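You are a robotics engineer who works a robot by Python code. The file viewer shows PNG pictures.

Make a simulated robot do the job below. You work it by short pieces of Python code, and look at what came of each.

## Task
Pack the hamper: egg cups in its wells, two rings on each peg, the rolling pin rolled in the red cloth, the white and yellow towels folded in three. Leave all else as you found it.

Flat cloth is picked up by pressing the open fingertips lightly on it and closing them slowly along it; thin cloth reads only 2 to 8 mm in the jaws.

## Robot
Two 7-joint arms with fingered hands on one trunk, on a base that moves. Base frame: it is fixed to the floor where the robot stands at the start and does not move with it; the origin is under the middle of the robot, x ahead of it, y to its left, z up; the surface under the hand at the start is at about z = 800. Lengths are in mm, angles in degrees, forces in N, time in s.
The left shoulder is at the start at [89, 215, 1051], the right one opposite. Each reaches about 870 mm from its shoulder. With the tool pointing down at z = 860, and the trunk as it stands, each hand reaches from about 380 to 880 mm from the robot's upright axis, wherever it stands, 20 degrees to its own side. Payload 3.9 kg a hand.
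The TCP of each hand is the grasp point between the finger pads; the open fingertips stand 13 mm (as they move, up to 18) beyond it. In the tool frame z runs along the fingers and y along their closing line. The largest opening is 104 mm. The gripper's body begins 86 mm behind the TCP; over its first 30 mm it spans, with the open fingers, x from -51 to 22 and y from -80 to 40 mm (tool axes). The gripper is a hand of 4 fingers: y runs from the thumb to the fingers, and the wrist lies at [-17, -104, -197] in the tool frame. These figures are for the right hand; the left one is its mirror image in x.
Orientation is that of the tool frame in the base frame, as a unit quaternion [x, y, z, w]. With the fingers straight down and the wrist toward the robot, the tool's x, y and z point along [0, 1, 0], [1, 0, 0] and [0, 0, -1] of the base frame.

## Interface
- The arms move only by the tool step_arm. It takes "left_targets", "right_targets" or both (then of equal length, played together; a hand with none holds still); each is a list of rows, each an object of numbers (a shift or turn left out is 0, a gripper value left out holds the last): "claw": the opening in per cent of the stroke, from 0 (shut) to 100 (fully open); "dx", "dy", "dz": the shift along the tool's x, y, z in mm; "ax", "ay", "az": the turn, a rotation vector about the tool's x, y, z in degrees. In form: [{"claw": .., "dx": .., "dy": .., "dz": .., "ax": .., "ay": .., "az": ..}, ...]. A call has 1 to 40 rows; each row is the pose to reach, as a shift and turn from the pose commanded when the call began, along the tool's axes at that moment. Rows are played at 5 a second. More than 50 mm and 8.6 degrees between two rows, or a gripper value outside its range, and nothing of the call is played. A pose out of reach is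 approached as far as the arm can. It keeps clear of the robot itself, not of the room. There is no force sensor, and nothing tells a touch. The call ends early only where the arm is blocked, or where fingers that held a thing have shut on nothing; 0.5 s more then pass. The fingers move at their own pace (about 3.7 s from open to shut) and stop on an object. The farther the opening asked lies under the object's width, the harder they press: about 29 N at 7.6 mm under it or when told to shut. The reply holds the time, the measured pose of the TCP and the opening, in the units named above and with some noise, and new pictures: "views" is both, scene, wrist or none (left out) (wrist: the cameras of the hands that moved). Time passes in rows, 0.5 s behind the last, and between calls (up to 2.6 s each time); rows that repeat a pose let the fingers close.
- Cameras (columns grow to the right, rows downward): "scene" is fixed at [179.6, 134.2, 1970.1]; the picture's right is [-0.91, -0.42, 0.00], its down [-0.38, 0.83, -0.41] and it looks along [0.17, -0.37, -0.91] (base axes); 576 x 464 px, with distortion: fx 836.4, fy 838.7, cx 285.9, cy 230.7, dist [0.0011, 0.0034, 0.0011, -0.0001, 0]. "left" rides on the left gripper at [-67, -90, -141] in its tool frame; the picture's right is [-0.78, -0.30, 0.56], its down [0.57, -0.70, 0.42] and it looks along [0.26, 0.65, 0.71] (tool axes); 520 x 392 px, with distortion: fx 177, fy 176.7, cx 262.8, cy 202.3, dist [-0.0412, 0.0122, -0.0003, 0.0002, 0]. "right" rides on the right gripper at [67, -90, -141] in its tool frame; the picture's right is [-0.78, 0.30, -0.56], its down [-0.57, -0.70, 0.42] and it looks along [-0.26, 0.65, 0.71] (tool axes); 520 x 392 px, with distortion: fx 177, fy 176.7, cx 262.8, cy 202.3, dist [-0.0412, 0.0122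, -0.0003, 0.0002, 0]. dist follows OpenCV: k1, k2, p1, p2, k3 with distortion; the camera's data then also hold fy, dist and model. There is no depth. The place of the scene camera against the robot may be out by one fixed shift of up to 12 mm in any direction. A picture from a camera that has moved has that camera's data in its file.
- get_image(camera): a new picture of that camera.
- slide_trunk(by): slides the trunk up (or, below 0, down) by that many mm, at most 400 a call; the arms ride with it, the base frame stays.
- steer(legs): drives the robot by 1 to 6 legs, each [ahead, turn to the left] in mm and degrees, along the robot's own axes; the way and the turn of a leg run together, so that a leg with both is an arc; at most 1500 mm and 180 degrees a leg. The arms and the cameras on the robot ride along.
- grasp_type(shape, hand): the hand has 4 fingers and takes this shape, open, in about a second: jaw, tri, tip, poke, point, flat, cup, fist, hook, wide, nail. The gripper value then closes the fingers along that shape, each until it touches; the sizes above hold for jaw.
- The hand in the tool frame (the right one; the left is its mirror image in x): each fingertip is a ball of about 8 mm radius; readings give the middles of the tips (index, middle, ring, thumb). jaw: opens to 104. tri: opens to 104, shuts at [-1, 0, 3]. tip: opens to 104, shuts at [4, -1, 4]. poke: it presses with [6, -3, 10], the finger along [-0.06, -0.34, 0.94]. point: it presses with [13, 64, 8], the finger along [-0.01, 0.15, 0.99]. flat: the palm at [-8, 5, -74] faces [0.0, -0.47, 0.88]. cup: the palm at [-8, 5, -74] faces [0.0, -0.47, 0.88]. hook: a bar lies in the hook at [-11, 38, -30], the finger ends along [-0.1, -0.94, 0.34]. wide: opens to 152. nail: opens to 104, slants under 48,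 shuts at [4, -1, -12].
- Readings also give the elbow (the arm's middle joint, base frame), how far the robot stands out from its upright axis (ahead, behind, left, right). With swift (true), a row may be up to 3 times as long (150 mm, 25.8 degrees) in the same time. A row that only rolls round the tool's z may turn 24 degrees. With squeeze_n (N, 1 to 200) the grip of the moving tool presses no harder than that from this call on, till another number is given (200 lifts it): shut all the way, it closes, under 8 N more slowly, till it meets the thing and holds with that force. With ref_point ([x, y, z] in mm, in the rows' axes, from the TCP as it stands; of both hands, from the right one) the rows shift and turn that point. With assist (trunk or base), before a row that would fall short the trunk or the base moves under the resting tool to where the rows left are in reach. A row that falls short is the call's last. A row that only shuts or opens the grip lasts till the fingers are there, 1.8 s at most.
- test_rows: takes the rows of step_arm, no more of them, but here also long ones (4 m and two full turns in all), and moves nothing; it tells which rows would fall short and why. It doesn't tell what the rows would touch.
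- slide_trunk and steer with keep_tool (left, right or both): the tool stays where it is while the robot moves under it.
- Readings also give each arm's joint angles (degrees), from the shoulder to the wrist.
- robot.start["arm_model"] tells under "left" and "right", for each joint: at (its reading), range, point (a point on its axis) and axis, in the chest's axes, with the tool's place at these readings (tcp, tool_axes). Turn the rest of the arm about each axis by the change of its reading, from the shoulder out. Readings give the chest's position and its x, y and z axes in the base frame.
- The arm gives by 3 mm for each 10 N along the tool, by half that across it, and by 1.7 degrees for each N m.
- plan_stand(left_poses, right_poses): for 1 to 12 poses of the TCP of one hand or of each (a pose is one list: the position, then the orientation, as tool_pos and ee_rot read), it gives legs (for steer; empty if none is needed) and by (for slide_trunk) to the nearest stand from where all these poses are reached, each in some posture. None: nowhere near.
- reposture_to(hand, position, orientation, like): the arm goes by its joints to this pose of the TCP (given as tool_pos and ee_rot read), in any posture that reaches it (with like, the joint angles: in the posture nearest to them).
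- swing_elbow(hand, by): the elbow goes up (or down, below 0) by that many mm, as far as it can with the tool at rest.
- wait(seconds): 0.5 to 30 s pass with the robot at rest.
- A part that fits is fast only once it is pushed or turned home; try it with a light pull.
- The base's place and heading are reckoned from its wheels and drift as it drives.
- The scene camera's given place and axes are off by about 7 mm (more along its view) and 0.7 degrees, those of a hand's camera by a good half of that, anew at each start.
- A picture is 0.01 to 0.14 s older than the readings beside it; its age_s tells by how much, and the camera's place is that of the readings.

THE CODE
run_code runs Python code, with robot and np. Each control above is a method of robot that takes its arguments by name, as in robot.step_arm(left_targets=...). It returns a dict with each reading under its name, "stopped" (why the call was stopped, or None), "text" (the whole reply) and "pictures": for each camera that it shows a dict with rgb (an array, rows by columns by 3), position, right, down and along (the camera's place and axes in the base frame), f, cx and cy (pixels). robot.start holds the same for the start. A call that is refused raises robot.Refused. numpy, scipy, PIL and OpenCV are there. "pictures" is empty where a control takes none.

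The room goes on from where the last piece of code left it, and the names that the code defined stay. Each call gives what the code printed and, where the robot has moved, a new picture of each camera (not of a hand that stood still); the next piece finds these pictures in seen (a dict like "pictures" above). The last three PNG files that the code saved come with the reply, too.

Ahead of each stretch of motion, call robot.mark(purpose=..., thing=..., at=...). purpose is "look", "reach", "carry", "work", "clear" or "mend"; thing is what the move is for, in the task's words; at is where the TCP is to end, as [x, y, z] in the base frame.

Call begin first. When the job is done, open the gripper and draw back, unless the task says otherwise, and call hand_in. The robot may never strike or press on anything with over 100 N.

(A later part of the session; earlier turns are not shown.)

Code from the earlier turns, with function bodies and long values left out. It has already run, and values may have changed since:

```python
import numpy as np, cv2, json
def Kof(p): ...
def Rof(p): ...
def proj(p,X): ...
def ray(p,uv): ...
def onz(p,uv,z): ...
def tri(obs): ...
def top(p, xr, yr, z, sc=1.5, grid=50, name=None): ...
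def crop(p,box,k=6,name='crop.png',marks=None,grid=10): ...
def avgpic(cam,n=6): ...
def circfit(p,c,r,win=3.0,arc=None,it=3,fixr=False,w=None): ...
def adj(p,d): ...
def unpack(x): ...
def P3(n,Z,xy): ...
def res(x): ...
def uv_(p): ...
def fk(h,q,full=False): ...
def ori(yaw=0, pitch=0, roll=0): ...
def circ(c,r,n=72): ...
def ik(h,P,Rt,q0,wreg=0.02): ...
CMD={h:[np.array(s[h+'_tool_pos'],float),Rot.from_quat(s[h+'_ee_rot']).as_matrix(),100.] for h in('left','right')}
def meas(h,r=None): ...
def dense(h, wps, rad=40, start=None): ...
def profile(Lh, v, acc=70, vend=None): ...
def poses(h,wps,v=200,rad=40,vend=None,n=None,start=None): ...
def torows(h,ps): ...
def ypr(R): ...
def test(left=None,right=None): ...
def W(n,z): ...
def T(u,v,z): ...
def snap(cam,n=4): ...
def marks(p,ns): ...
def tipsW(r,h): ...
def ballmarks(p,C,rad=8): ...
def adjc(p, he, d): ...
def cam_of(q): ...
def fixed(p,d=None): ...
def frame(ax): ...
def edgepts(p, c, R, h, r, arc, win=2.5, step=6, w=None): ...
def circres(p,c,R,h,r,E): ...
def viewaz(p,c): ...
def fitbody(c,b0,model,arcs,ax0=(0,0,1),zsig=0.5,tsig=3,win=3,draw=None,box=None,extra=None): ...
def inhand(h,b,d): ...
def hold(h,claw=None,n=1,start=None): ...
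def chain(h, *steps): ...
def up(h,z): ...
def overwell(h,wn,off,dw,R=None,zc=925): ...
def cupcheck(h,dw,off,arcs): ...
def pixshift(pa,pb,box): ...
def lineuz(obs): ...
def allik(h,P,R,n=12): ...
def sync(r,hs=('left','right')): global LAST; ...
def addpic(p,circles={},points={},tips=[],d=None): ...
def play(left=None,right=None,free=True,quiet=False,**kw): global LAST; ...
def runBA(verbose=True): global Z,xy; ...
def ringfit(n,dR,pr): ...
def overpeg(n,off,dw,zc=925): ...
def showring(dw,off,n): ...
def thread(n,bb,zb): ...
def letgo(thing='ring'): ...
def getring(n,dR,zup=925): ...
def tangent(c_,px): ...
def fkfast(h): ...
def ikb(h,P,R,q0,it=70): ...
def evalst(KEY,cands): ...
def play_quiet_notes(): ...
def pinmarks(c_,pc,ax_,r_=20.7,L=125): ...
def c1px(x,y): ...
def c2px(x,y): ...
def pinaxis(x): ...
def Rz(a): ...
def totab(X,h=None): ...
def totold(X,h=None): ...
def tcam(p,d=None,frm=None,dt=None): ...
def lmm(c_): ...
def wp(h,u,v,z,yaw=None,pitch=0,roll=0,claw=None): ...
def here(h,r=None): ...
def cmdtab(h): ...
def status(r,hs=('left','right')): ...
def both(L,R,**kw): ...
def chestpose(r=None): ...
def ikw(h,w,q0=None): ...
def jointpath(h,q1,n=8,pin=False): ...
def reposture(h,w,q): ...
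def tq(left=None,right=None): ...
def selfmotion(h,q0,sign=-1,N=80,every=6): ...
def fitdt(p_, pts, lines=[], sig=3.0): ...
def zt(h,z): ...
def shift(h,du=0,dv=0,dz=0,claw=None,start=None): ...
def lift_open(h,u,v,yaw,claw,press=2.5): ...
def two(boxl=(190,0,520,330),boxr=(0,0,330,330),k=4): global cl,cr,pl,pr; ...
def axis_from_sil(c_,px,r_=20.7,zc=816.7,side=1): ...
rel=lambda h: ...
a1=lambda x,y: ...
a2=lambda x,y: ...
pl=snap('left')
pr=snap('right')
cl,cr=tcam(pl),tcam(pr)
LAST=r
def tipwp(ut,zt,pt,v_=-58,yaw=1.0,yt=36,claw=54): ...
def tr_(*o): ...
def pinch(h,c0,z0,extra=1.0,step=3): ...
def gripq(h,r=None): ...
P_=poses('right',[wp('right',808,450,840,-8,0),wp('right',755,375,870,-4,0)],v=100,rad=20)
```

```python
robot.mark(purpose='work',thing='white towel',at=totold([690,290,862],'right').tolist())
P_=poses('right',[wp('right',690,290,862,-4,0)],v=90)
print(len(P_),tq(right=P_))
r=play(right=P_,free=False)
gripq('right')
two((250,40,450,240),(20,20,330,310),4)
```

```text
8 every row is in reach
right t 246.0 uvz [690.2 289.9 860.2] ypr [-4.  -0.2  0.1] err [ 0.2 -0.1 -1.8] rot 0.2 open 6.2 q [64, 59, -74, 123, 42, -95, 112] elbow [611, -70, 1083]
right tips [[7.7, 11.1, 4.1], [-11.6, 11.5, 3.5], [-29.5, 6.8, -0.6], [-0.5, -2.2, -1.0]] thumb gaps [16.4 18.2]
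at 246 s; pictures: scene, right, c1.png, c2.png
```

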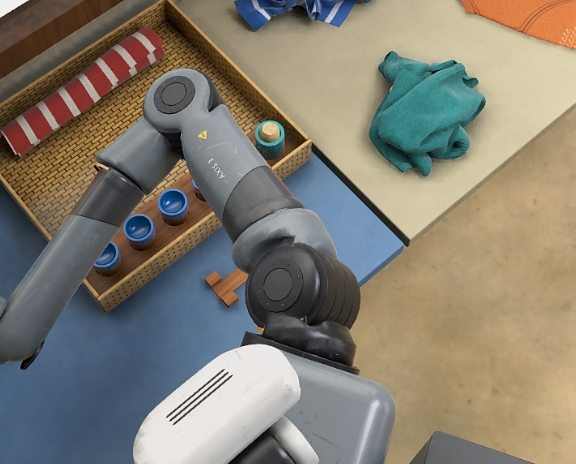

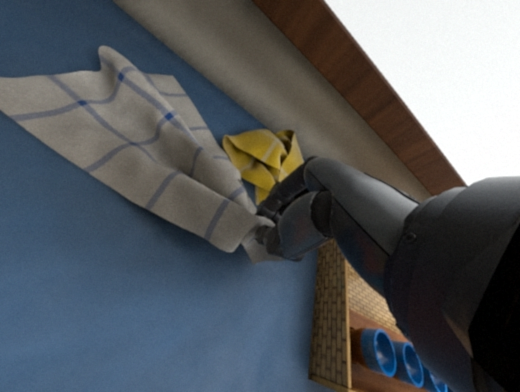

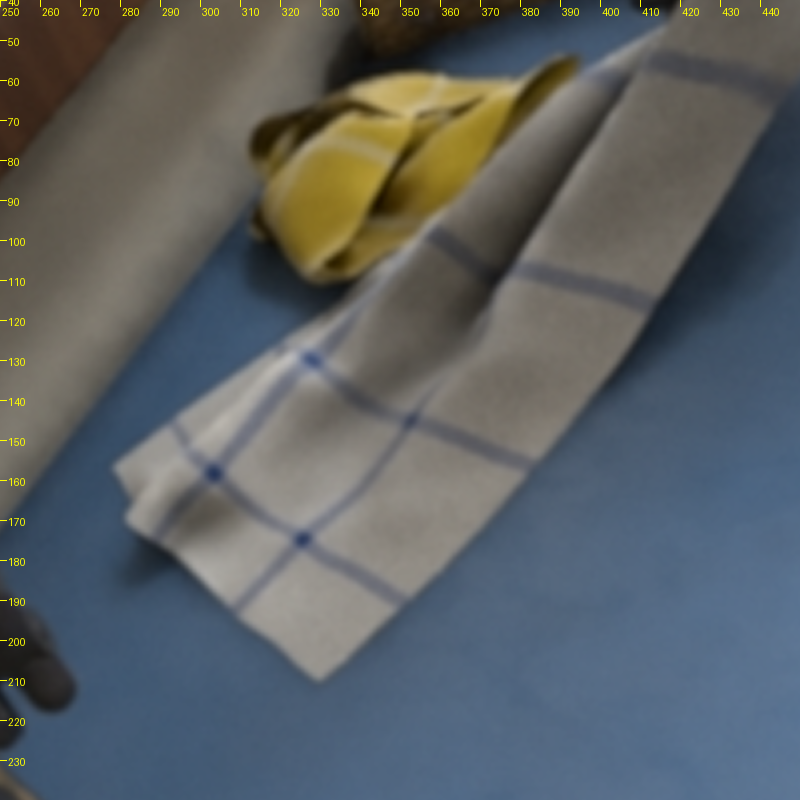

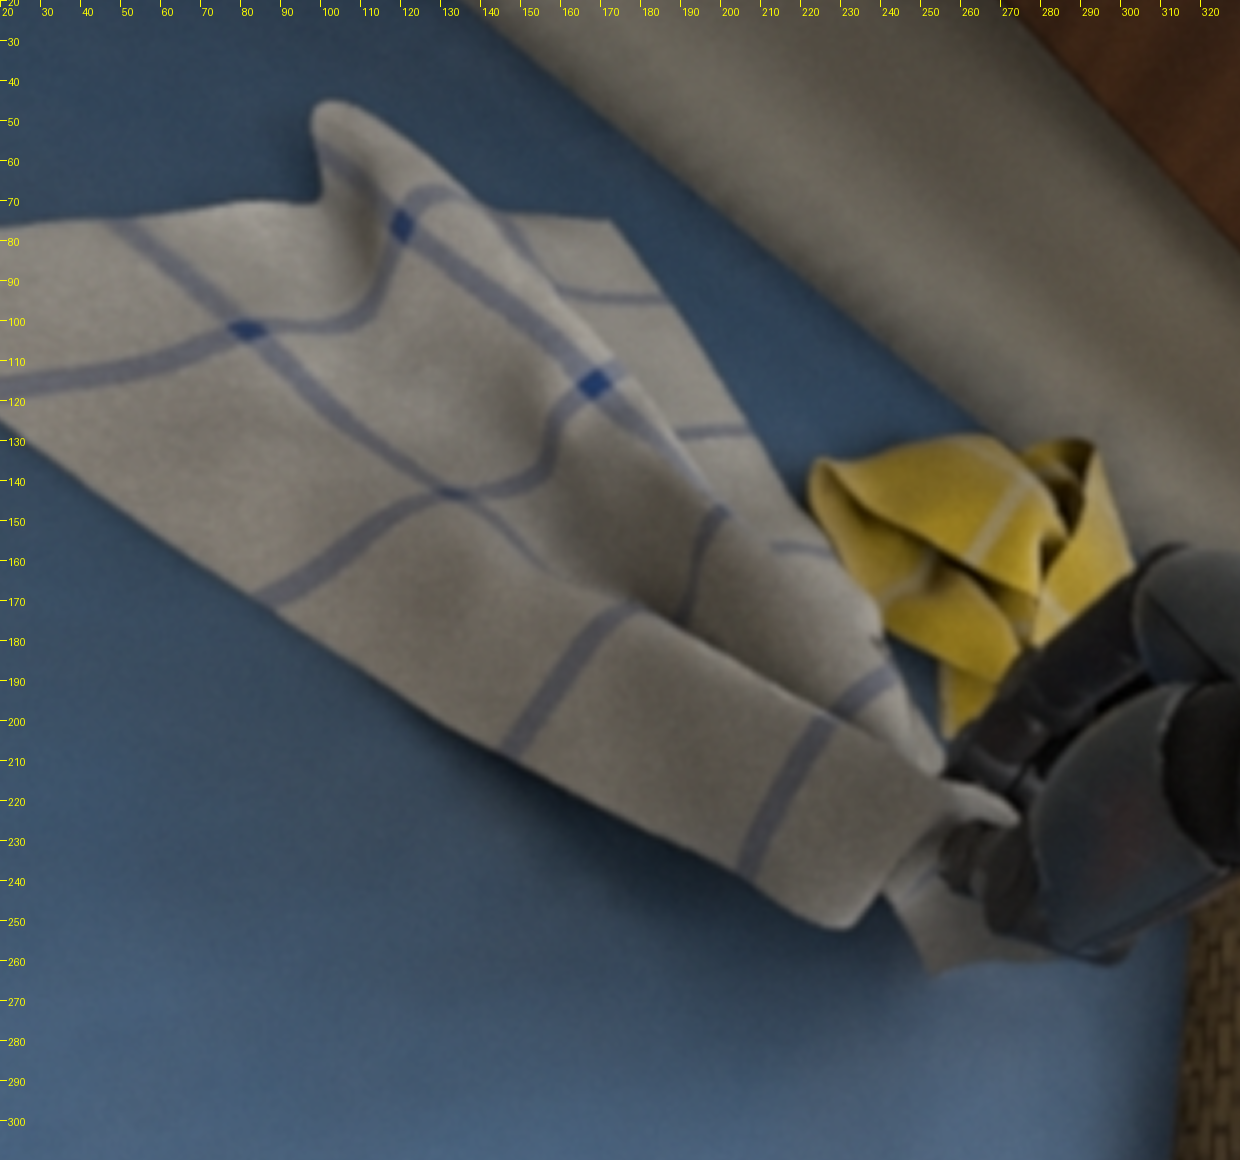

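```python
VW6=(pl,pr)
print('B',onz(cl,(329.3,210.2),797).round(1))
x1=tr_((cr,(82,102)),(cl,(325.5,174.7)))
s1=tr_((cr,(49,75)),(cl,(309,192)))
x2=tr_((cr,(120.5,76)),(cl,(303,158)))
C_=tr_((cr,(173,75)),(cl,(278,157)))
tr_((cr,(186.5,94.5)),(cl,(293,144.5)))
tr_((cr,(85,171)),(cl,(383,156)))
tr_((cr,(146.5,209)),(cl,(413,116)))
tr_((cr,(132.5,143)),(cl,(352.7,145)))
tr_((cr,(168.5,115.5)),(cl,(327.5,129.7)))
tr_((cr,(102,45)),(cl,(281.5,170)))
print(onz(cl,[(351,190.5),(309,192),(325.5,174.7)],797).round(1))
print(onz(cr,[(173,75),(186.5,94.5),(208,127.5),(228,157)],797).round(1))
top(cl,(640,940),(300,680),797,2.5,name='c1.png');top(cr,(640,940),(200,680),797,2.5,name='c2.png')
```

```text
B [[707.9 571.9 797. ]]
[751.6 518.9 800.9] [1.2 1.2]
[760.3 557.7 798.9] [1.3 1.3]
[797.6 510.5 823.4] [1.4 1.4]
[904.  503.6 795.4] [2.7 2.7]
[881.1 465.5 798.1] [1.6 1.6]
[686.5 463.1 797.3] [0.2 0.2]
[677.8 395.9 807.4] [0.3 0.3]
[739.3 454.  803.2] [0.8 0.8]
[788.3 443.9 824.7] [1. 1.]
[820.4 547.8 827.2] [0.5 0.5]
[[697.4 530.8 797. ]
 [760.2 557.3 797. ]
 [753.1 517.2 797. ]]
[[906.5 504.  797. ]
 [885.4 466.8 797. ]
 [848.8 407.2 797. ]
 [818.6 355.5 797. ]]
at 246 s; pictures: c1.png, c2.png
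```

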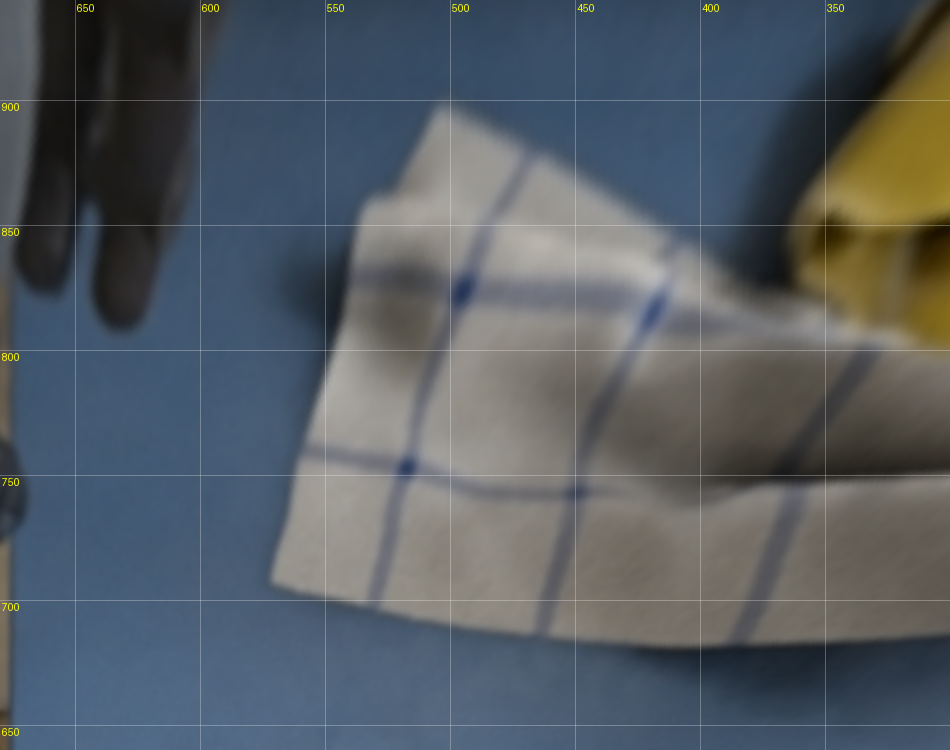

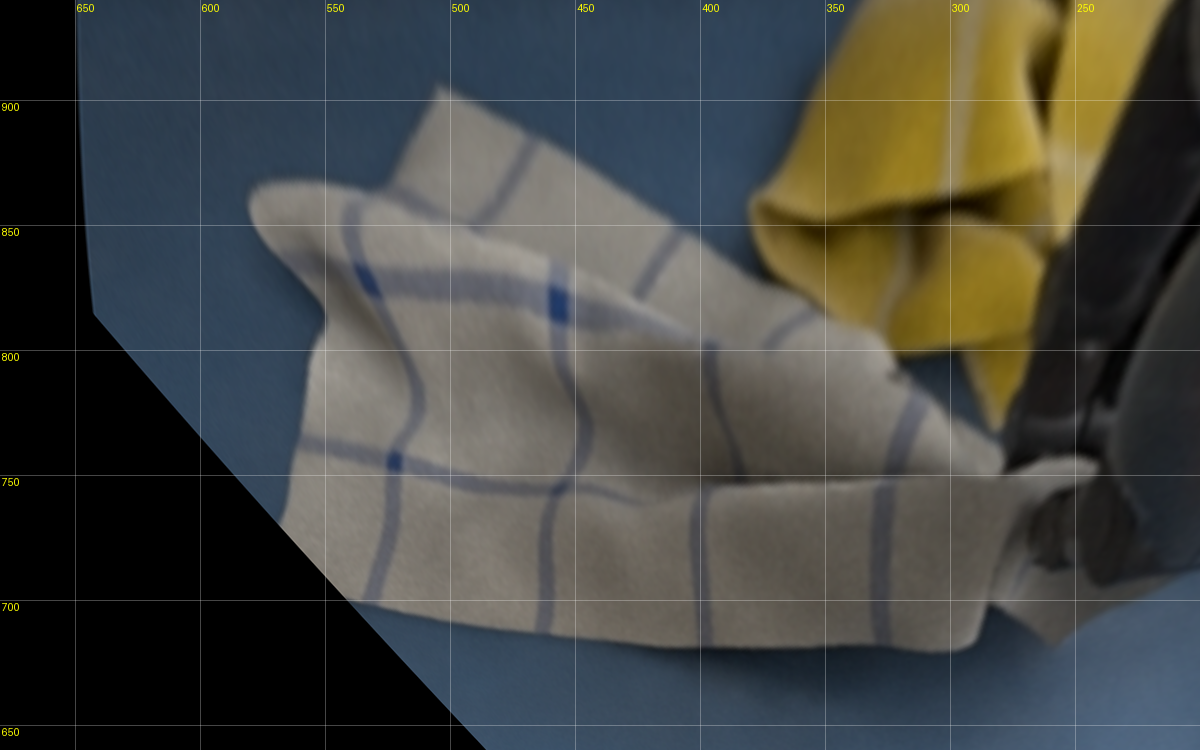

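```python
for w_ in [(722,520,808,74,0),(722,520,808,64,0),(722,520,808,55,0),(722,520,860,64,0),(620,545,830,60,0),(600,530,830,50,0),(560,500,830,40,0)]:
    print('L',w_,*ikw('left',wp('left',*w_)))
for w_ in [(858,479,810,70,0),(800,490,810,80,0),(780,480,810,70,0),(740,440,810,55,0)]:
    print('R',w_,*ikw('right',wp('right',*w_)))
print(tq(left=poses('left',[wp('left',700,600,900,20,3),wp('left',722,520,860,64,0),wp('left',722,520,808,64,0)])))
print(LAST['left_joint angles'],robot.start['arm_model']['left']['range'])
```

```text
L (722, 520, 808, 74, 0) [ 71.  22. -75.  68.  40. -90. 107.] 22.0 [ 341.  526. 1039.]
L (722, 520, 808, 64, 0) [ 68.  25. -73.  73.  37. -85.  99.] 25.0 [ 326.  542. 1032.]
L (722, 520, 808, 55, 0) [ 66.  28. -72.  77.  35. -81.  91.] 28.0 [ 314.  554. 1027.]
L (722, 520, 860, 64, 0) [ 75.  29. -76.  78.  45. -88. 100.] 27.0 [ 330.  555. 1073.]
L (620, 545, 830, 60, 0) [ 57.  46. -67. 104.  33. -92.  99.] 23.0 [ 235.  614. 1025.]
L (600, 530, 830, 50, 0) [ 52.  49. -64. 112.  30. -88.  91.] 27.0 [ 207.  623. 1015.]
L (560, 500, 830, 40, 0) [ 44.  53. -61. 123.  27. -87.  84.] 28.0 [ 169.  628. 1000.]
R (858, 479, 810, 70, 0) [ 80.  10. -60.  16.  90. -48. -28.] -2.0 [ 551.  176. 1077.]
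R (800, 490, 810, 80, 0) [ 70.  21. -56.  48.  78. -53. -18.] 21.0 [ 582.  111. 1042.]
R (780, 480, 810, 70, 0) [ 66.  30. -62.  66.  66. -50.   8.] 30.0 [ 595.   68. 1033.]
R (740, 440, 810, 55, 0) [ 59.  40. -65.  89.  47. -55.  41.] 40.0 [ 602.    7. 1022.]
left hand would fall short: row 13 (row 13: the arm would meet the other arm; short by 16.0 mm and 4.0 degrees; another posture of the arm reaches the last pose; with assist the robot looks for a place from which the rows are in reach)
[62.1, 45.2, -42.1, 66.8, 90.2, -63.3, -32.2] [[-66.0, 170.0], [-23.0, 147.0], [-147.0, 147.0], [2.0, 144.0], [-164.0, 164.0], [-115.0, 115.0], [-172.0, 172.0]]
at 246 s; pictures: scene
```

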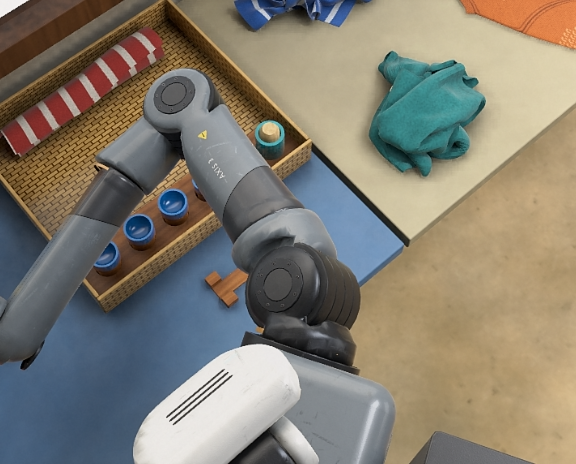

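```python
R_=chain('right',('go',[wp('right',686,288,832,-2,0,claw=0)],dict(n=2)),('claw',25,2),('go',[wp('right',690,275,880,5,0,claw=40),wp('right',755,250,905,48,0,claw=45)],dict(v=200,rad=25)))
L_=hold('left',n=4)+poses('left',[wp('left',705,600,890,15,3,claw=45),wp('left',728,519,850,66,0,claw=45),wp('left',728,518.5,816,66,0,claw=45)],v=200,rad=25)
print(len(L_),len(R_),tq(left=L_,right=R_))
robot.mark(purpose='reach',thing='white towel',at=totold([728,518.5,810],'left').tolist())
r=play(left=L_,right=R_)
two((180,110,400,330),(60,40,300,280),5)
```

```text
19 13 every row is in reach
left t 251.6 uvz [727.7 519.1 815.2] ypr [66.  -0.5 -0.1] err [-0.3  0.6 -0.8] rot 0.5 open 46.0 q [63, 19, -62, 68, 27, -90, 93] elbow [330, 518, 1003]
right t 251.6 uvz [755.9 250.  903.6] ypr [47.8  0.5 -0.2] err [ 0.9 -0.  -1.4] rot 0.6 open 46.0 q [64, 83, -71, 122, 61, -49, 48] elbow [575, -165, 1147]
at 252 s; pictures: scene, right, left, c1.png, c2.png
```

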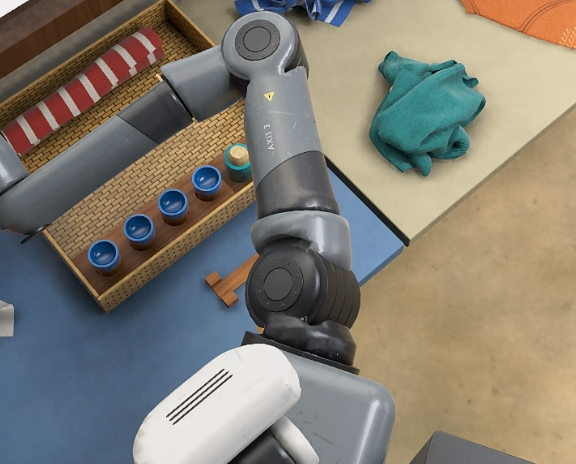

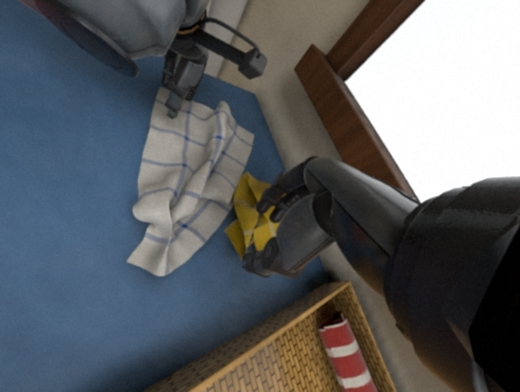

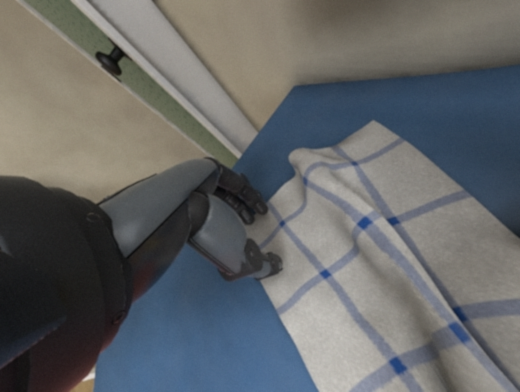

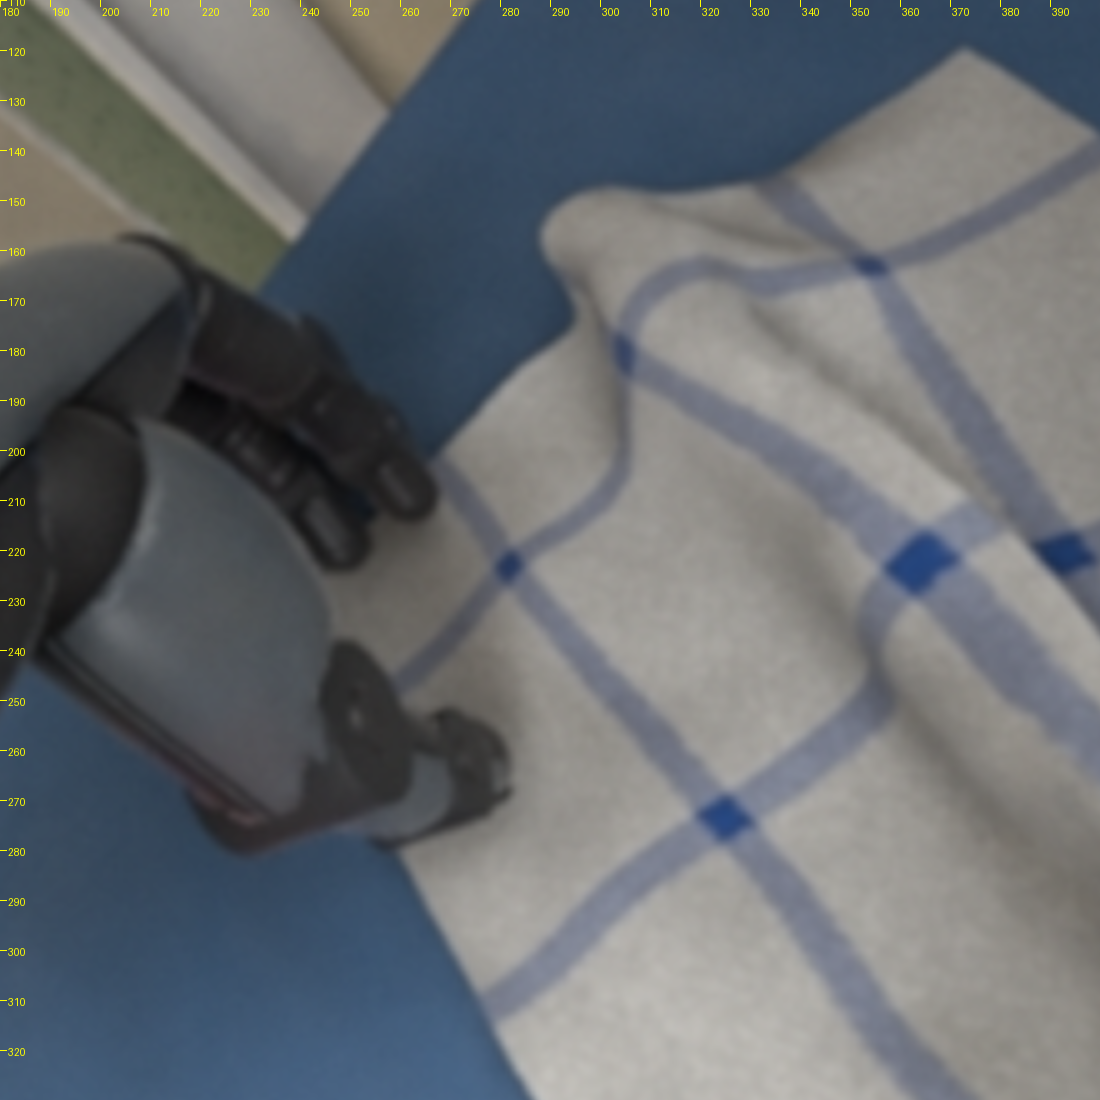

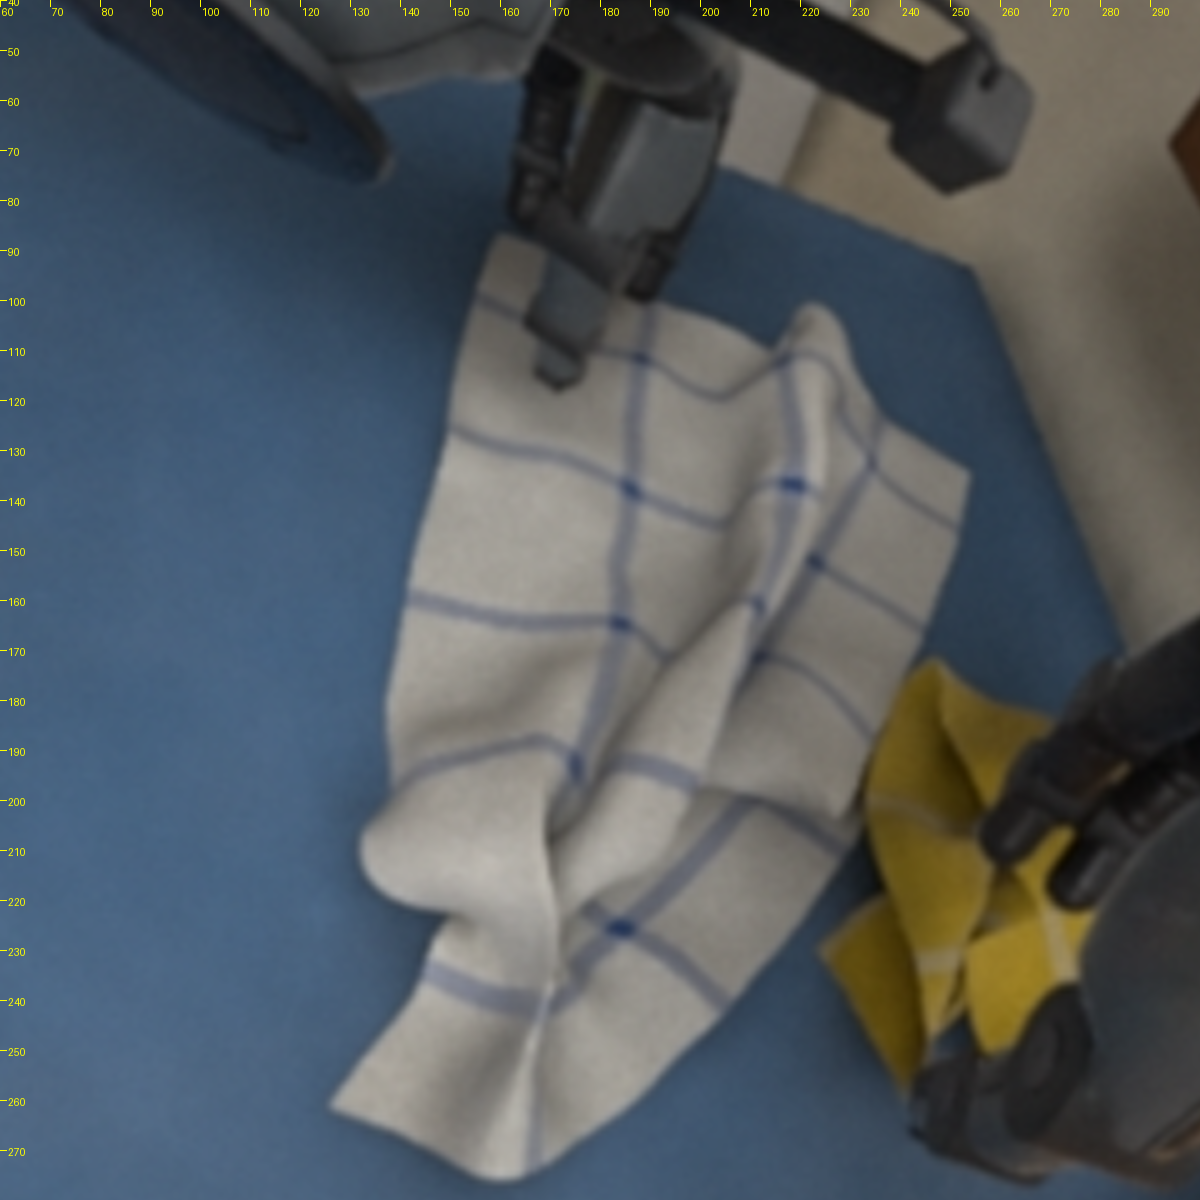

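```python
VW7=(pl,pr)
print(onz(cl,[(268,200.5),(278,312),(282,223),(325,273),(373,119),(335,146)],797).round(1))
print(onz(cr,[(159.5,86.5),(254,134.5),(190,100)],797).round(1))
p_,R_=here('left');print((p_+np.array(LAST['left_fingertips'])@R_.T).round(1))
r=play(left=poses('left',[wp('left',727.5,516.5,807,66,0)],n=2),free=False)
two((180,150,340,310),(130,60,260,170),7)
```

```text
[[762.  558.1 797. ]
 [683.9 469.5 797. ]
 [749.7 521.6 797. ]
 [736.9 456.5 797. ]
 [894.8 503.3 797. ]
 [854.1 523.3 797. ]]
[[709.9 576.  797. ]
 [906.1 507.8 797. ]
 [763.9 563.4 797. ]]
[[748.7 543.4 811.2]
 [730.7 551.7 810.5]
 [711.5 560.  813.4]
 [714.7 490.2 812.8]]
left t 252.2 uvz [727.6 516.6 807.6] ypr [66.  -0.5 -0.1] err [0.1 0.1 0.6] rot 0.5 open 46.0 q [62, 18, -62, 68, 26, -89, 94] elbow [329, 516, 1000]
at 252 s; pictures: scene, left, c1.png, c2.png
```

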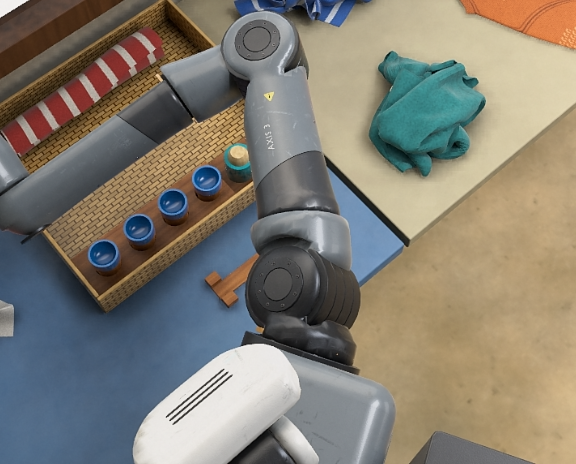

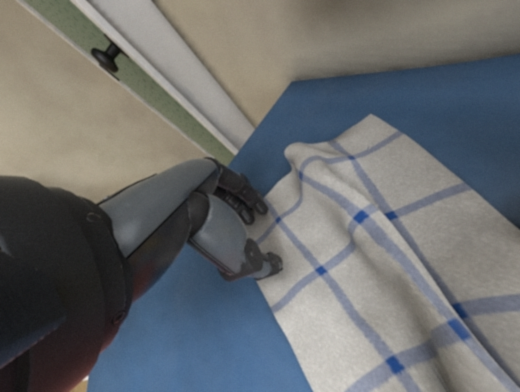

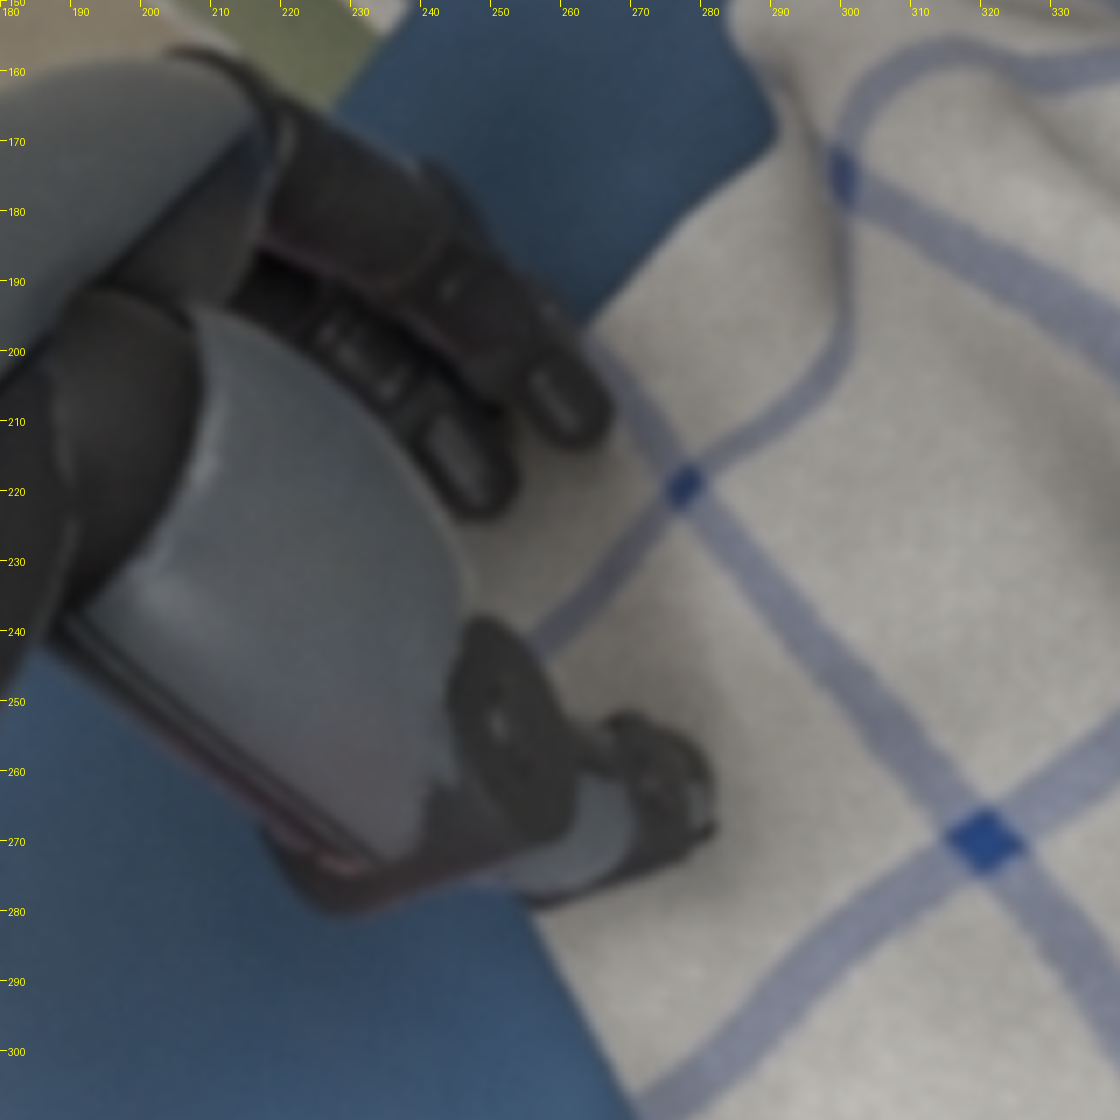

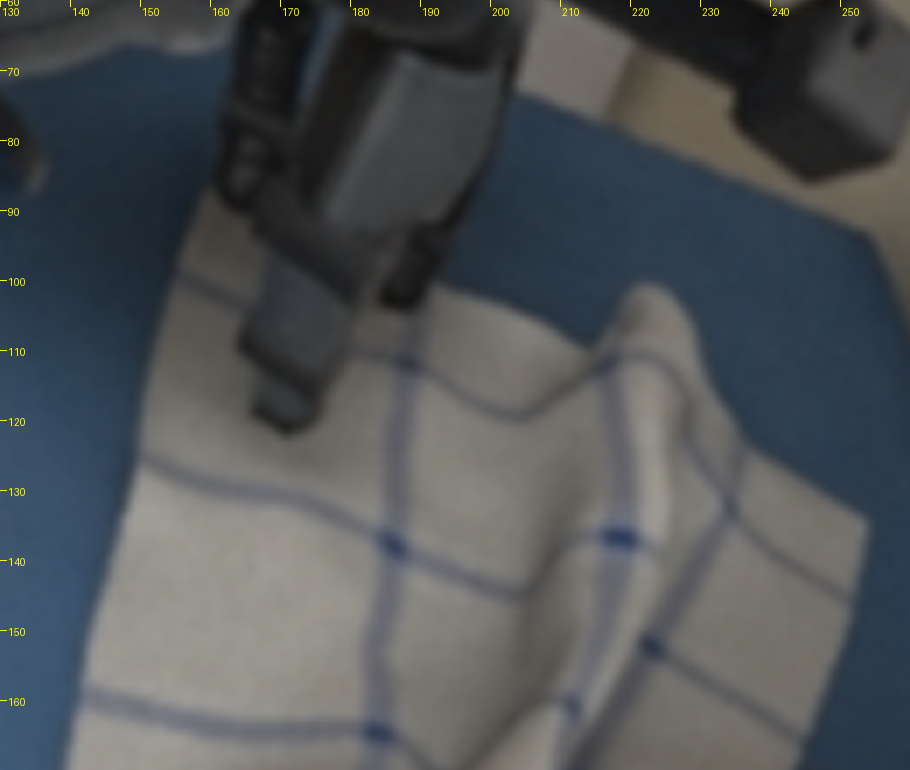

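```python
robot.mark(purpose='work',thing='white towel',at=totold([727.5,516.5,804],'left').tolist())
r=play(left=poses('left',[wp('left',727.5,516.5,804.6,66,1.5)],n=1),free=False,squeeze_n=200)
e_=r['left_tool_pos'][2]-CMD['left'][0][2]
if e_>1.8:
    r=play(left=pinch('left',45,804.6),free=False);gripq('left')
two((180,150,340,310),(130,60,260,170),7)
```

```text
left t 252.7 uvz [727.2 516.  807.5] ypr [66.   1.3 -0. ] err [-0.3 -0.5  2.9] rot 0.2 open 46.4 q [62, 18, -63, 68, 25, -89, 94] elbow [329, 516, 999]
left t 256.9 uvz [728.1 516.1 806. ] ypr [66.   1.4 -0.3] err [ 0.6 -0.4  2.4] rot 0.3 open 4.7 q [62, 18, -63, 68, 24, -89, 95] elbow [329, 516, 998]
left tips [[-8.2, 10.2, 2.7], [11.4, 11.0, 3.2], [30.1, 6.4, 0.9], [0.7, 2.1, -2.2]] thumb gaps [13.  14.9]
at 257 s; pictures: scene, left, c1.png, c2.png
```

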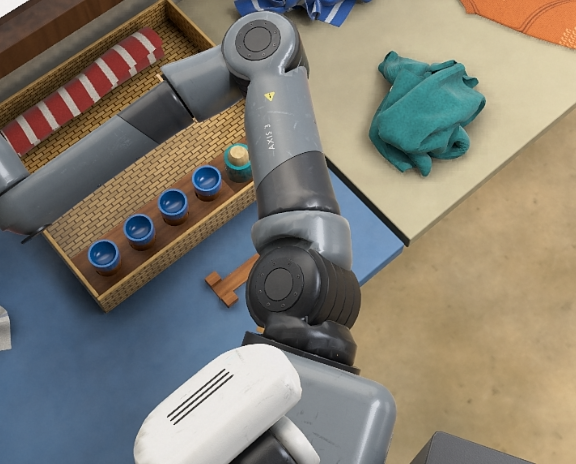

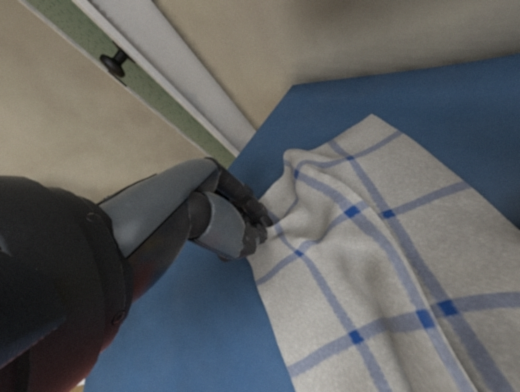

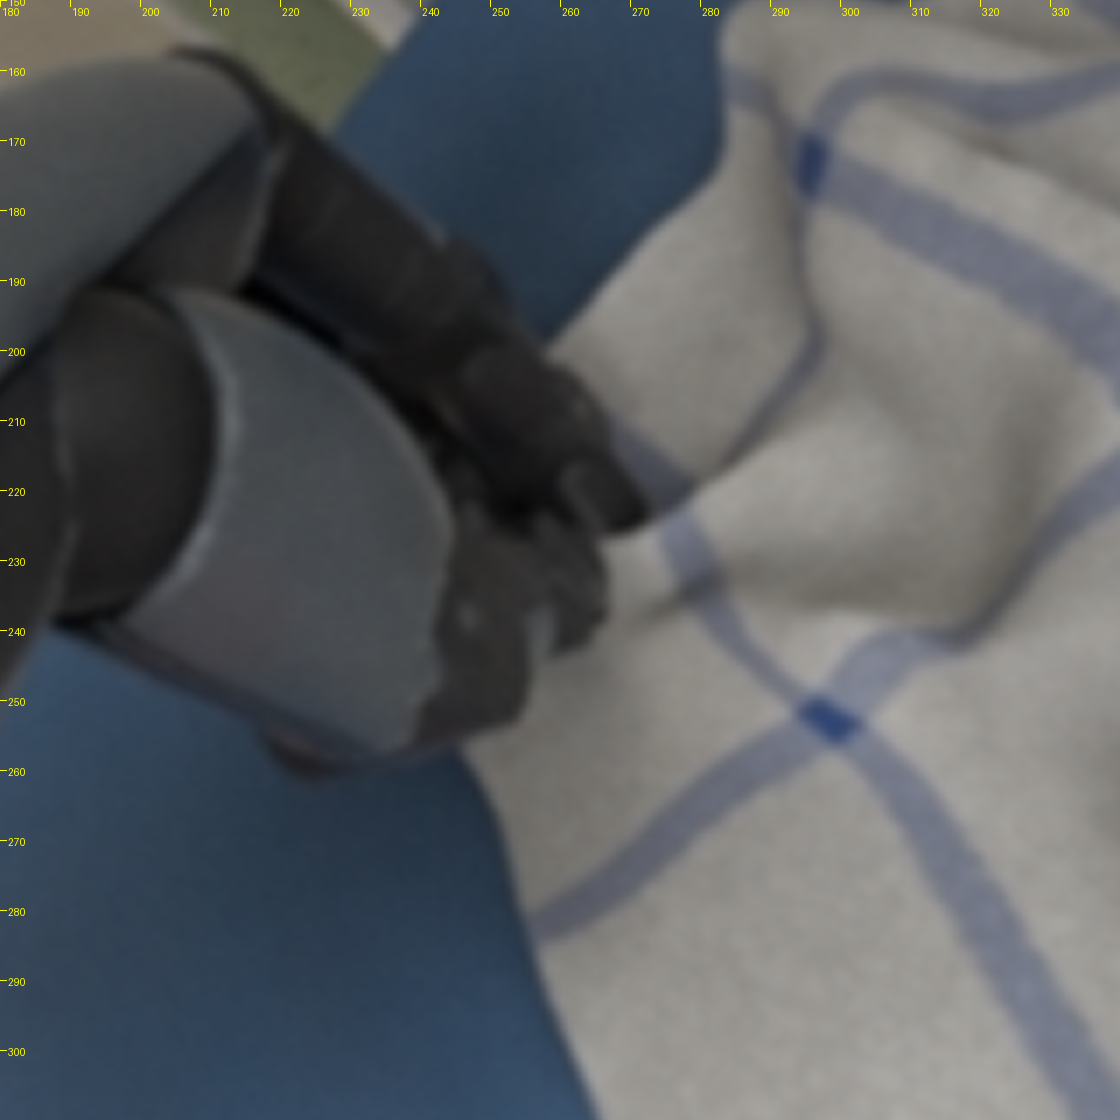

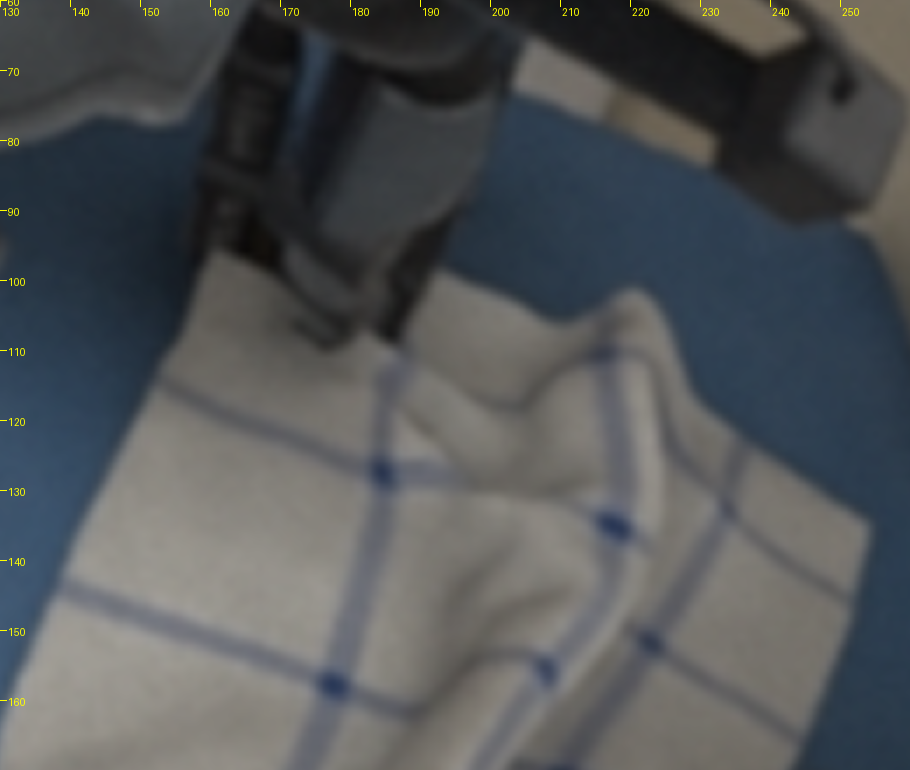

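```python
robot.mark(purpose='work',thing='white towel',at=totold([715,520,832],'left').tolist())
r=play(left=poses('left',[wp('left',726,517,818,66,1.5),wp('left',715,520,832,66,1.5)],n=4),free=False);gripq('left')
two((180,150,340,310),(120,50,260,170),7)
```

```text
left t 258.8 uvz [715.6 518.8 831.6] ypr [66.   1.2  0.1] err [ 0.6 -1.2 -0.4] rot 0.3 open 3.9 q [61, 21, -60, 74, 25, -93, 94] elbow [320, 529, 1001]
left tips [[-8.3, 8.6, 3.5], [10.4, 12.5, 4.5], [30.1, 6.4, 0.6], [1.9, 2.5, -2.6]] thumb gaps [13.4 14.9]
at 259 s; pictures: scene, left, c1.png, c2.png
```

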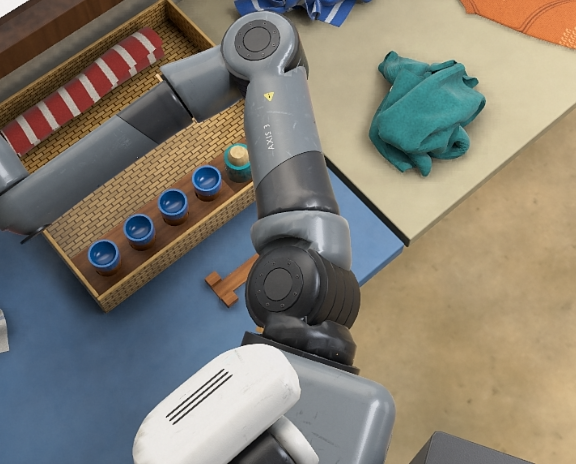

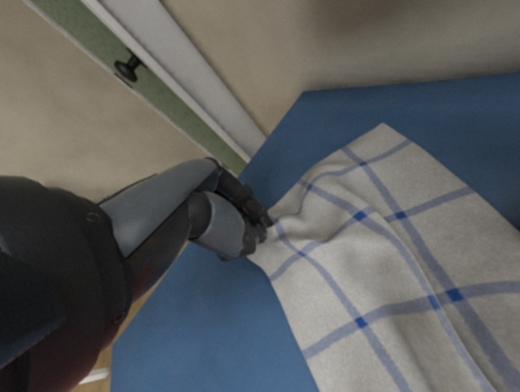

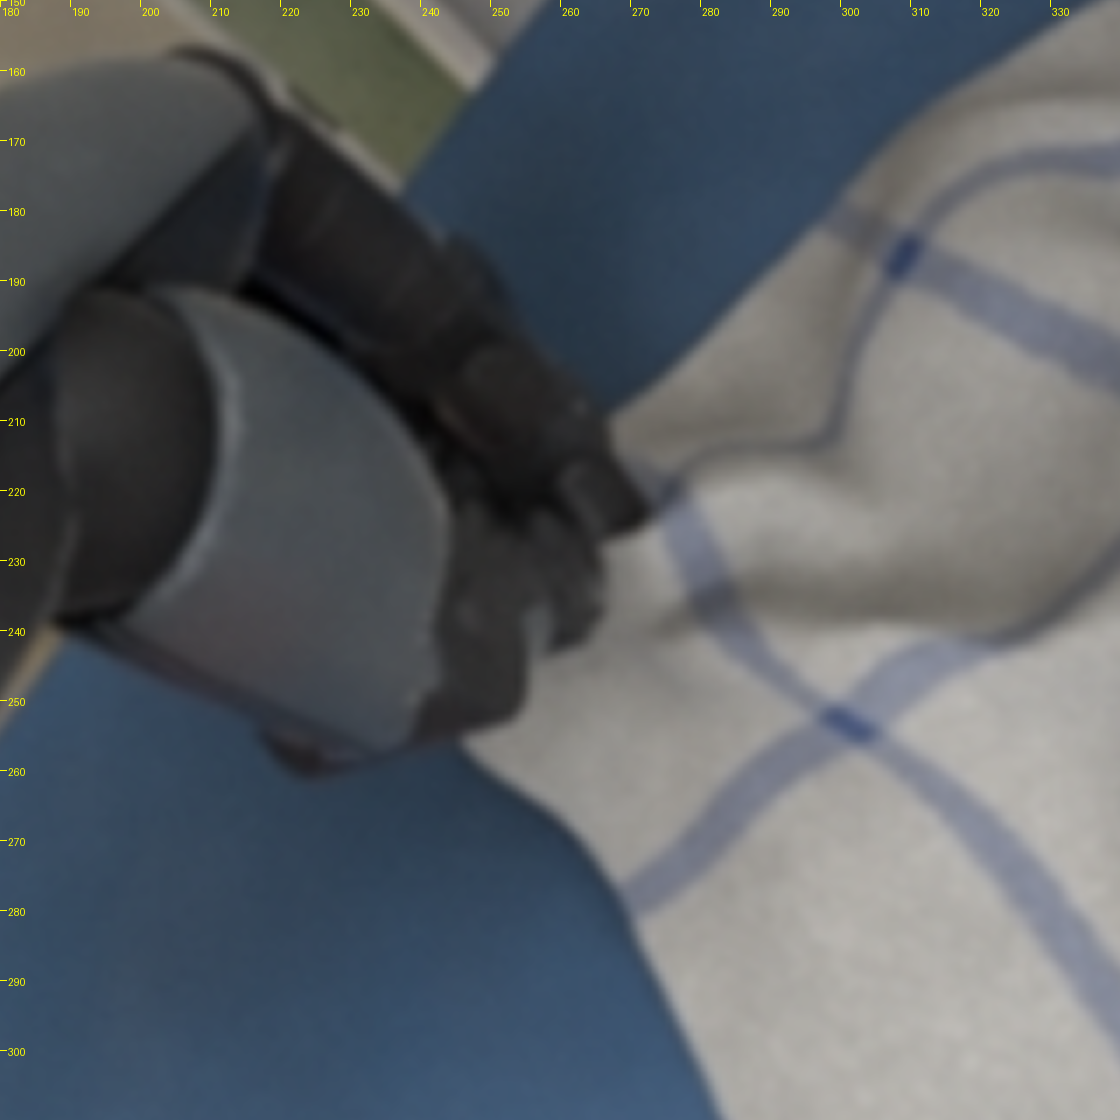

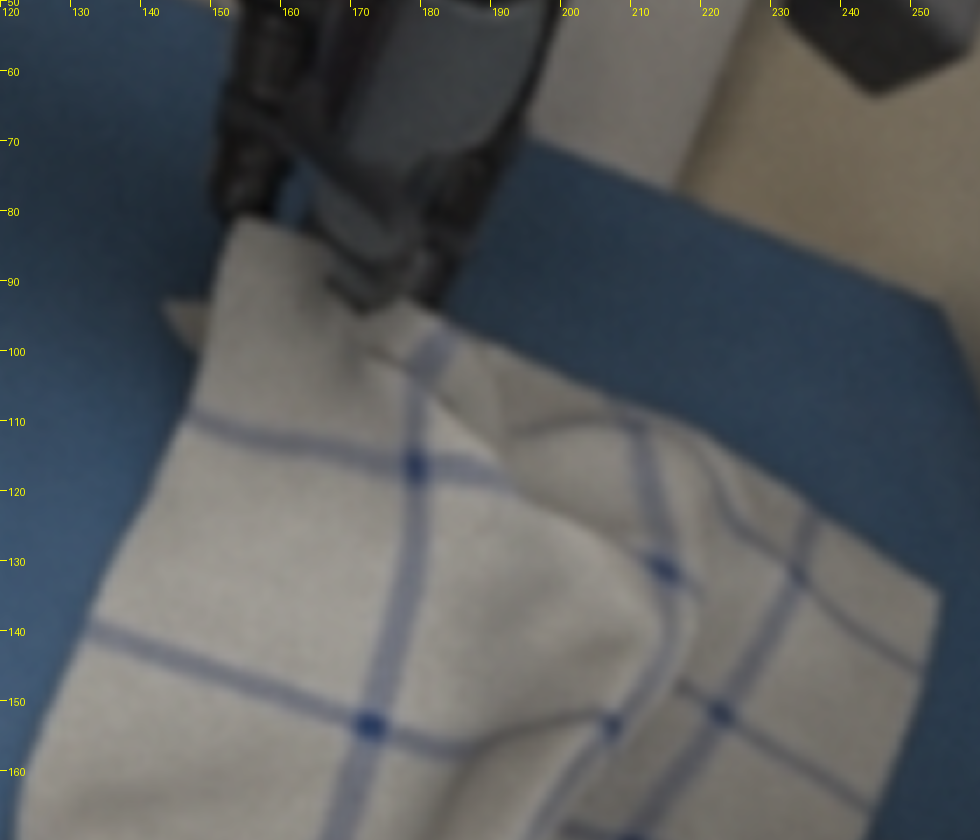

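```python
robot.mark(purpose='work',thing='white towel',at=totold([605,522,826],'left').tolist())
P_=poses('left',[wp('left',605,522,826,62,1.5)],v=100)
print(tq(left=P_))
r=play(left=P_,free=False);gripq('left')
two((220,110,460,350),(40,40,280,280),5)
```

```text
every row is in reach
left t 260.8 uvz [605.  521.5 825.7] ypr [62.   1.4 -0.3] err [ 0.  -0.5 -0.3] rot 0.3 open 3.1 q [47, 39, -59, 107, 22, -100, 96] elbow [227, 591, 974]
left tips [[-8.6, 9.0, 3.2], [10.4, 12.5, 4.5], [30.1, 6.4, 0.6], [2.0, 2.9, -1.6]] thumb gaps [13.1 14.1]
at 261 s; pictures: scene, left, c1.png, c2.png
```

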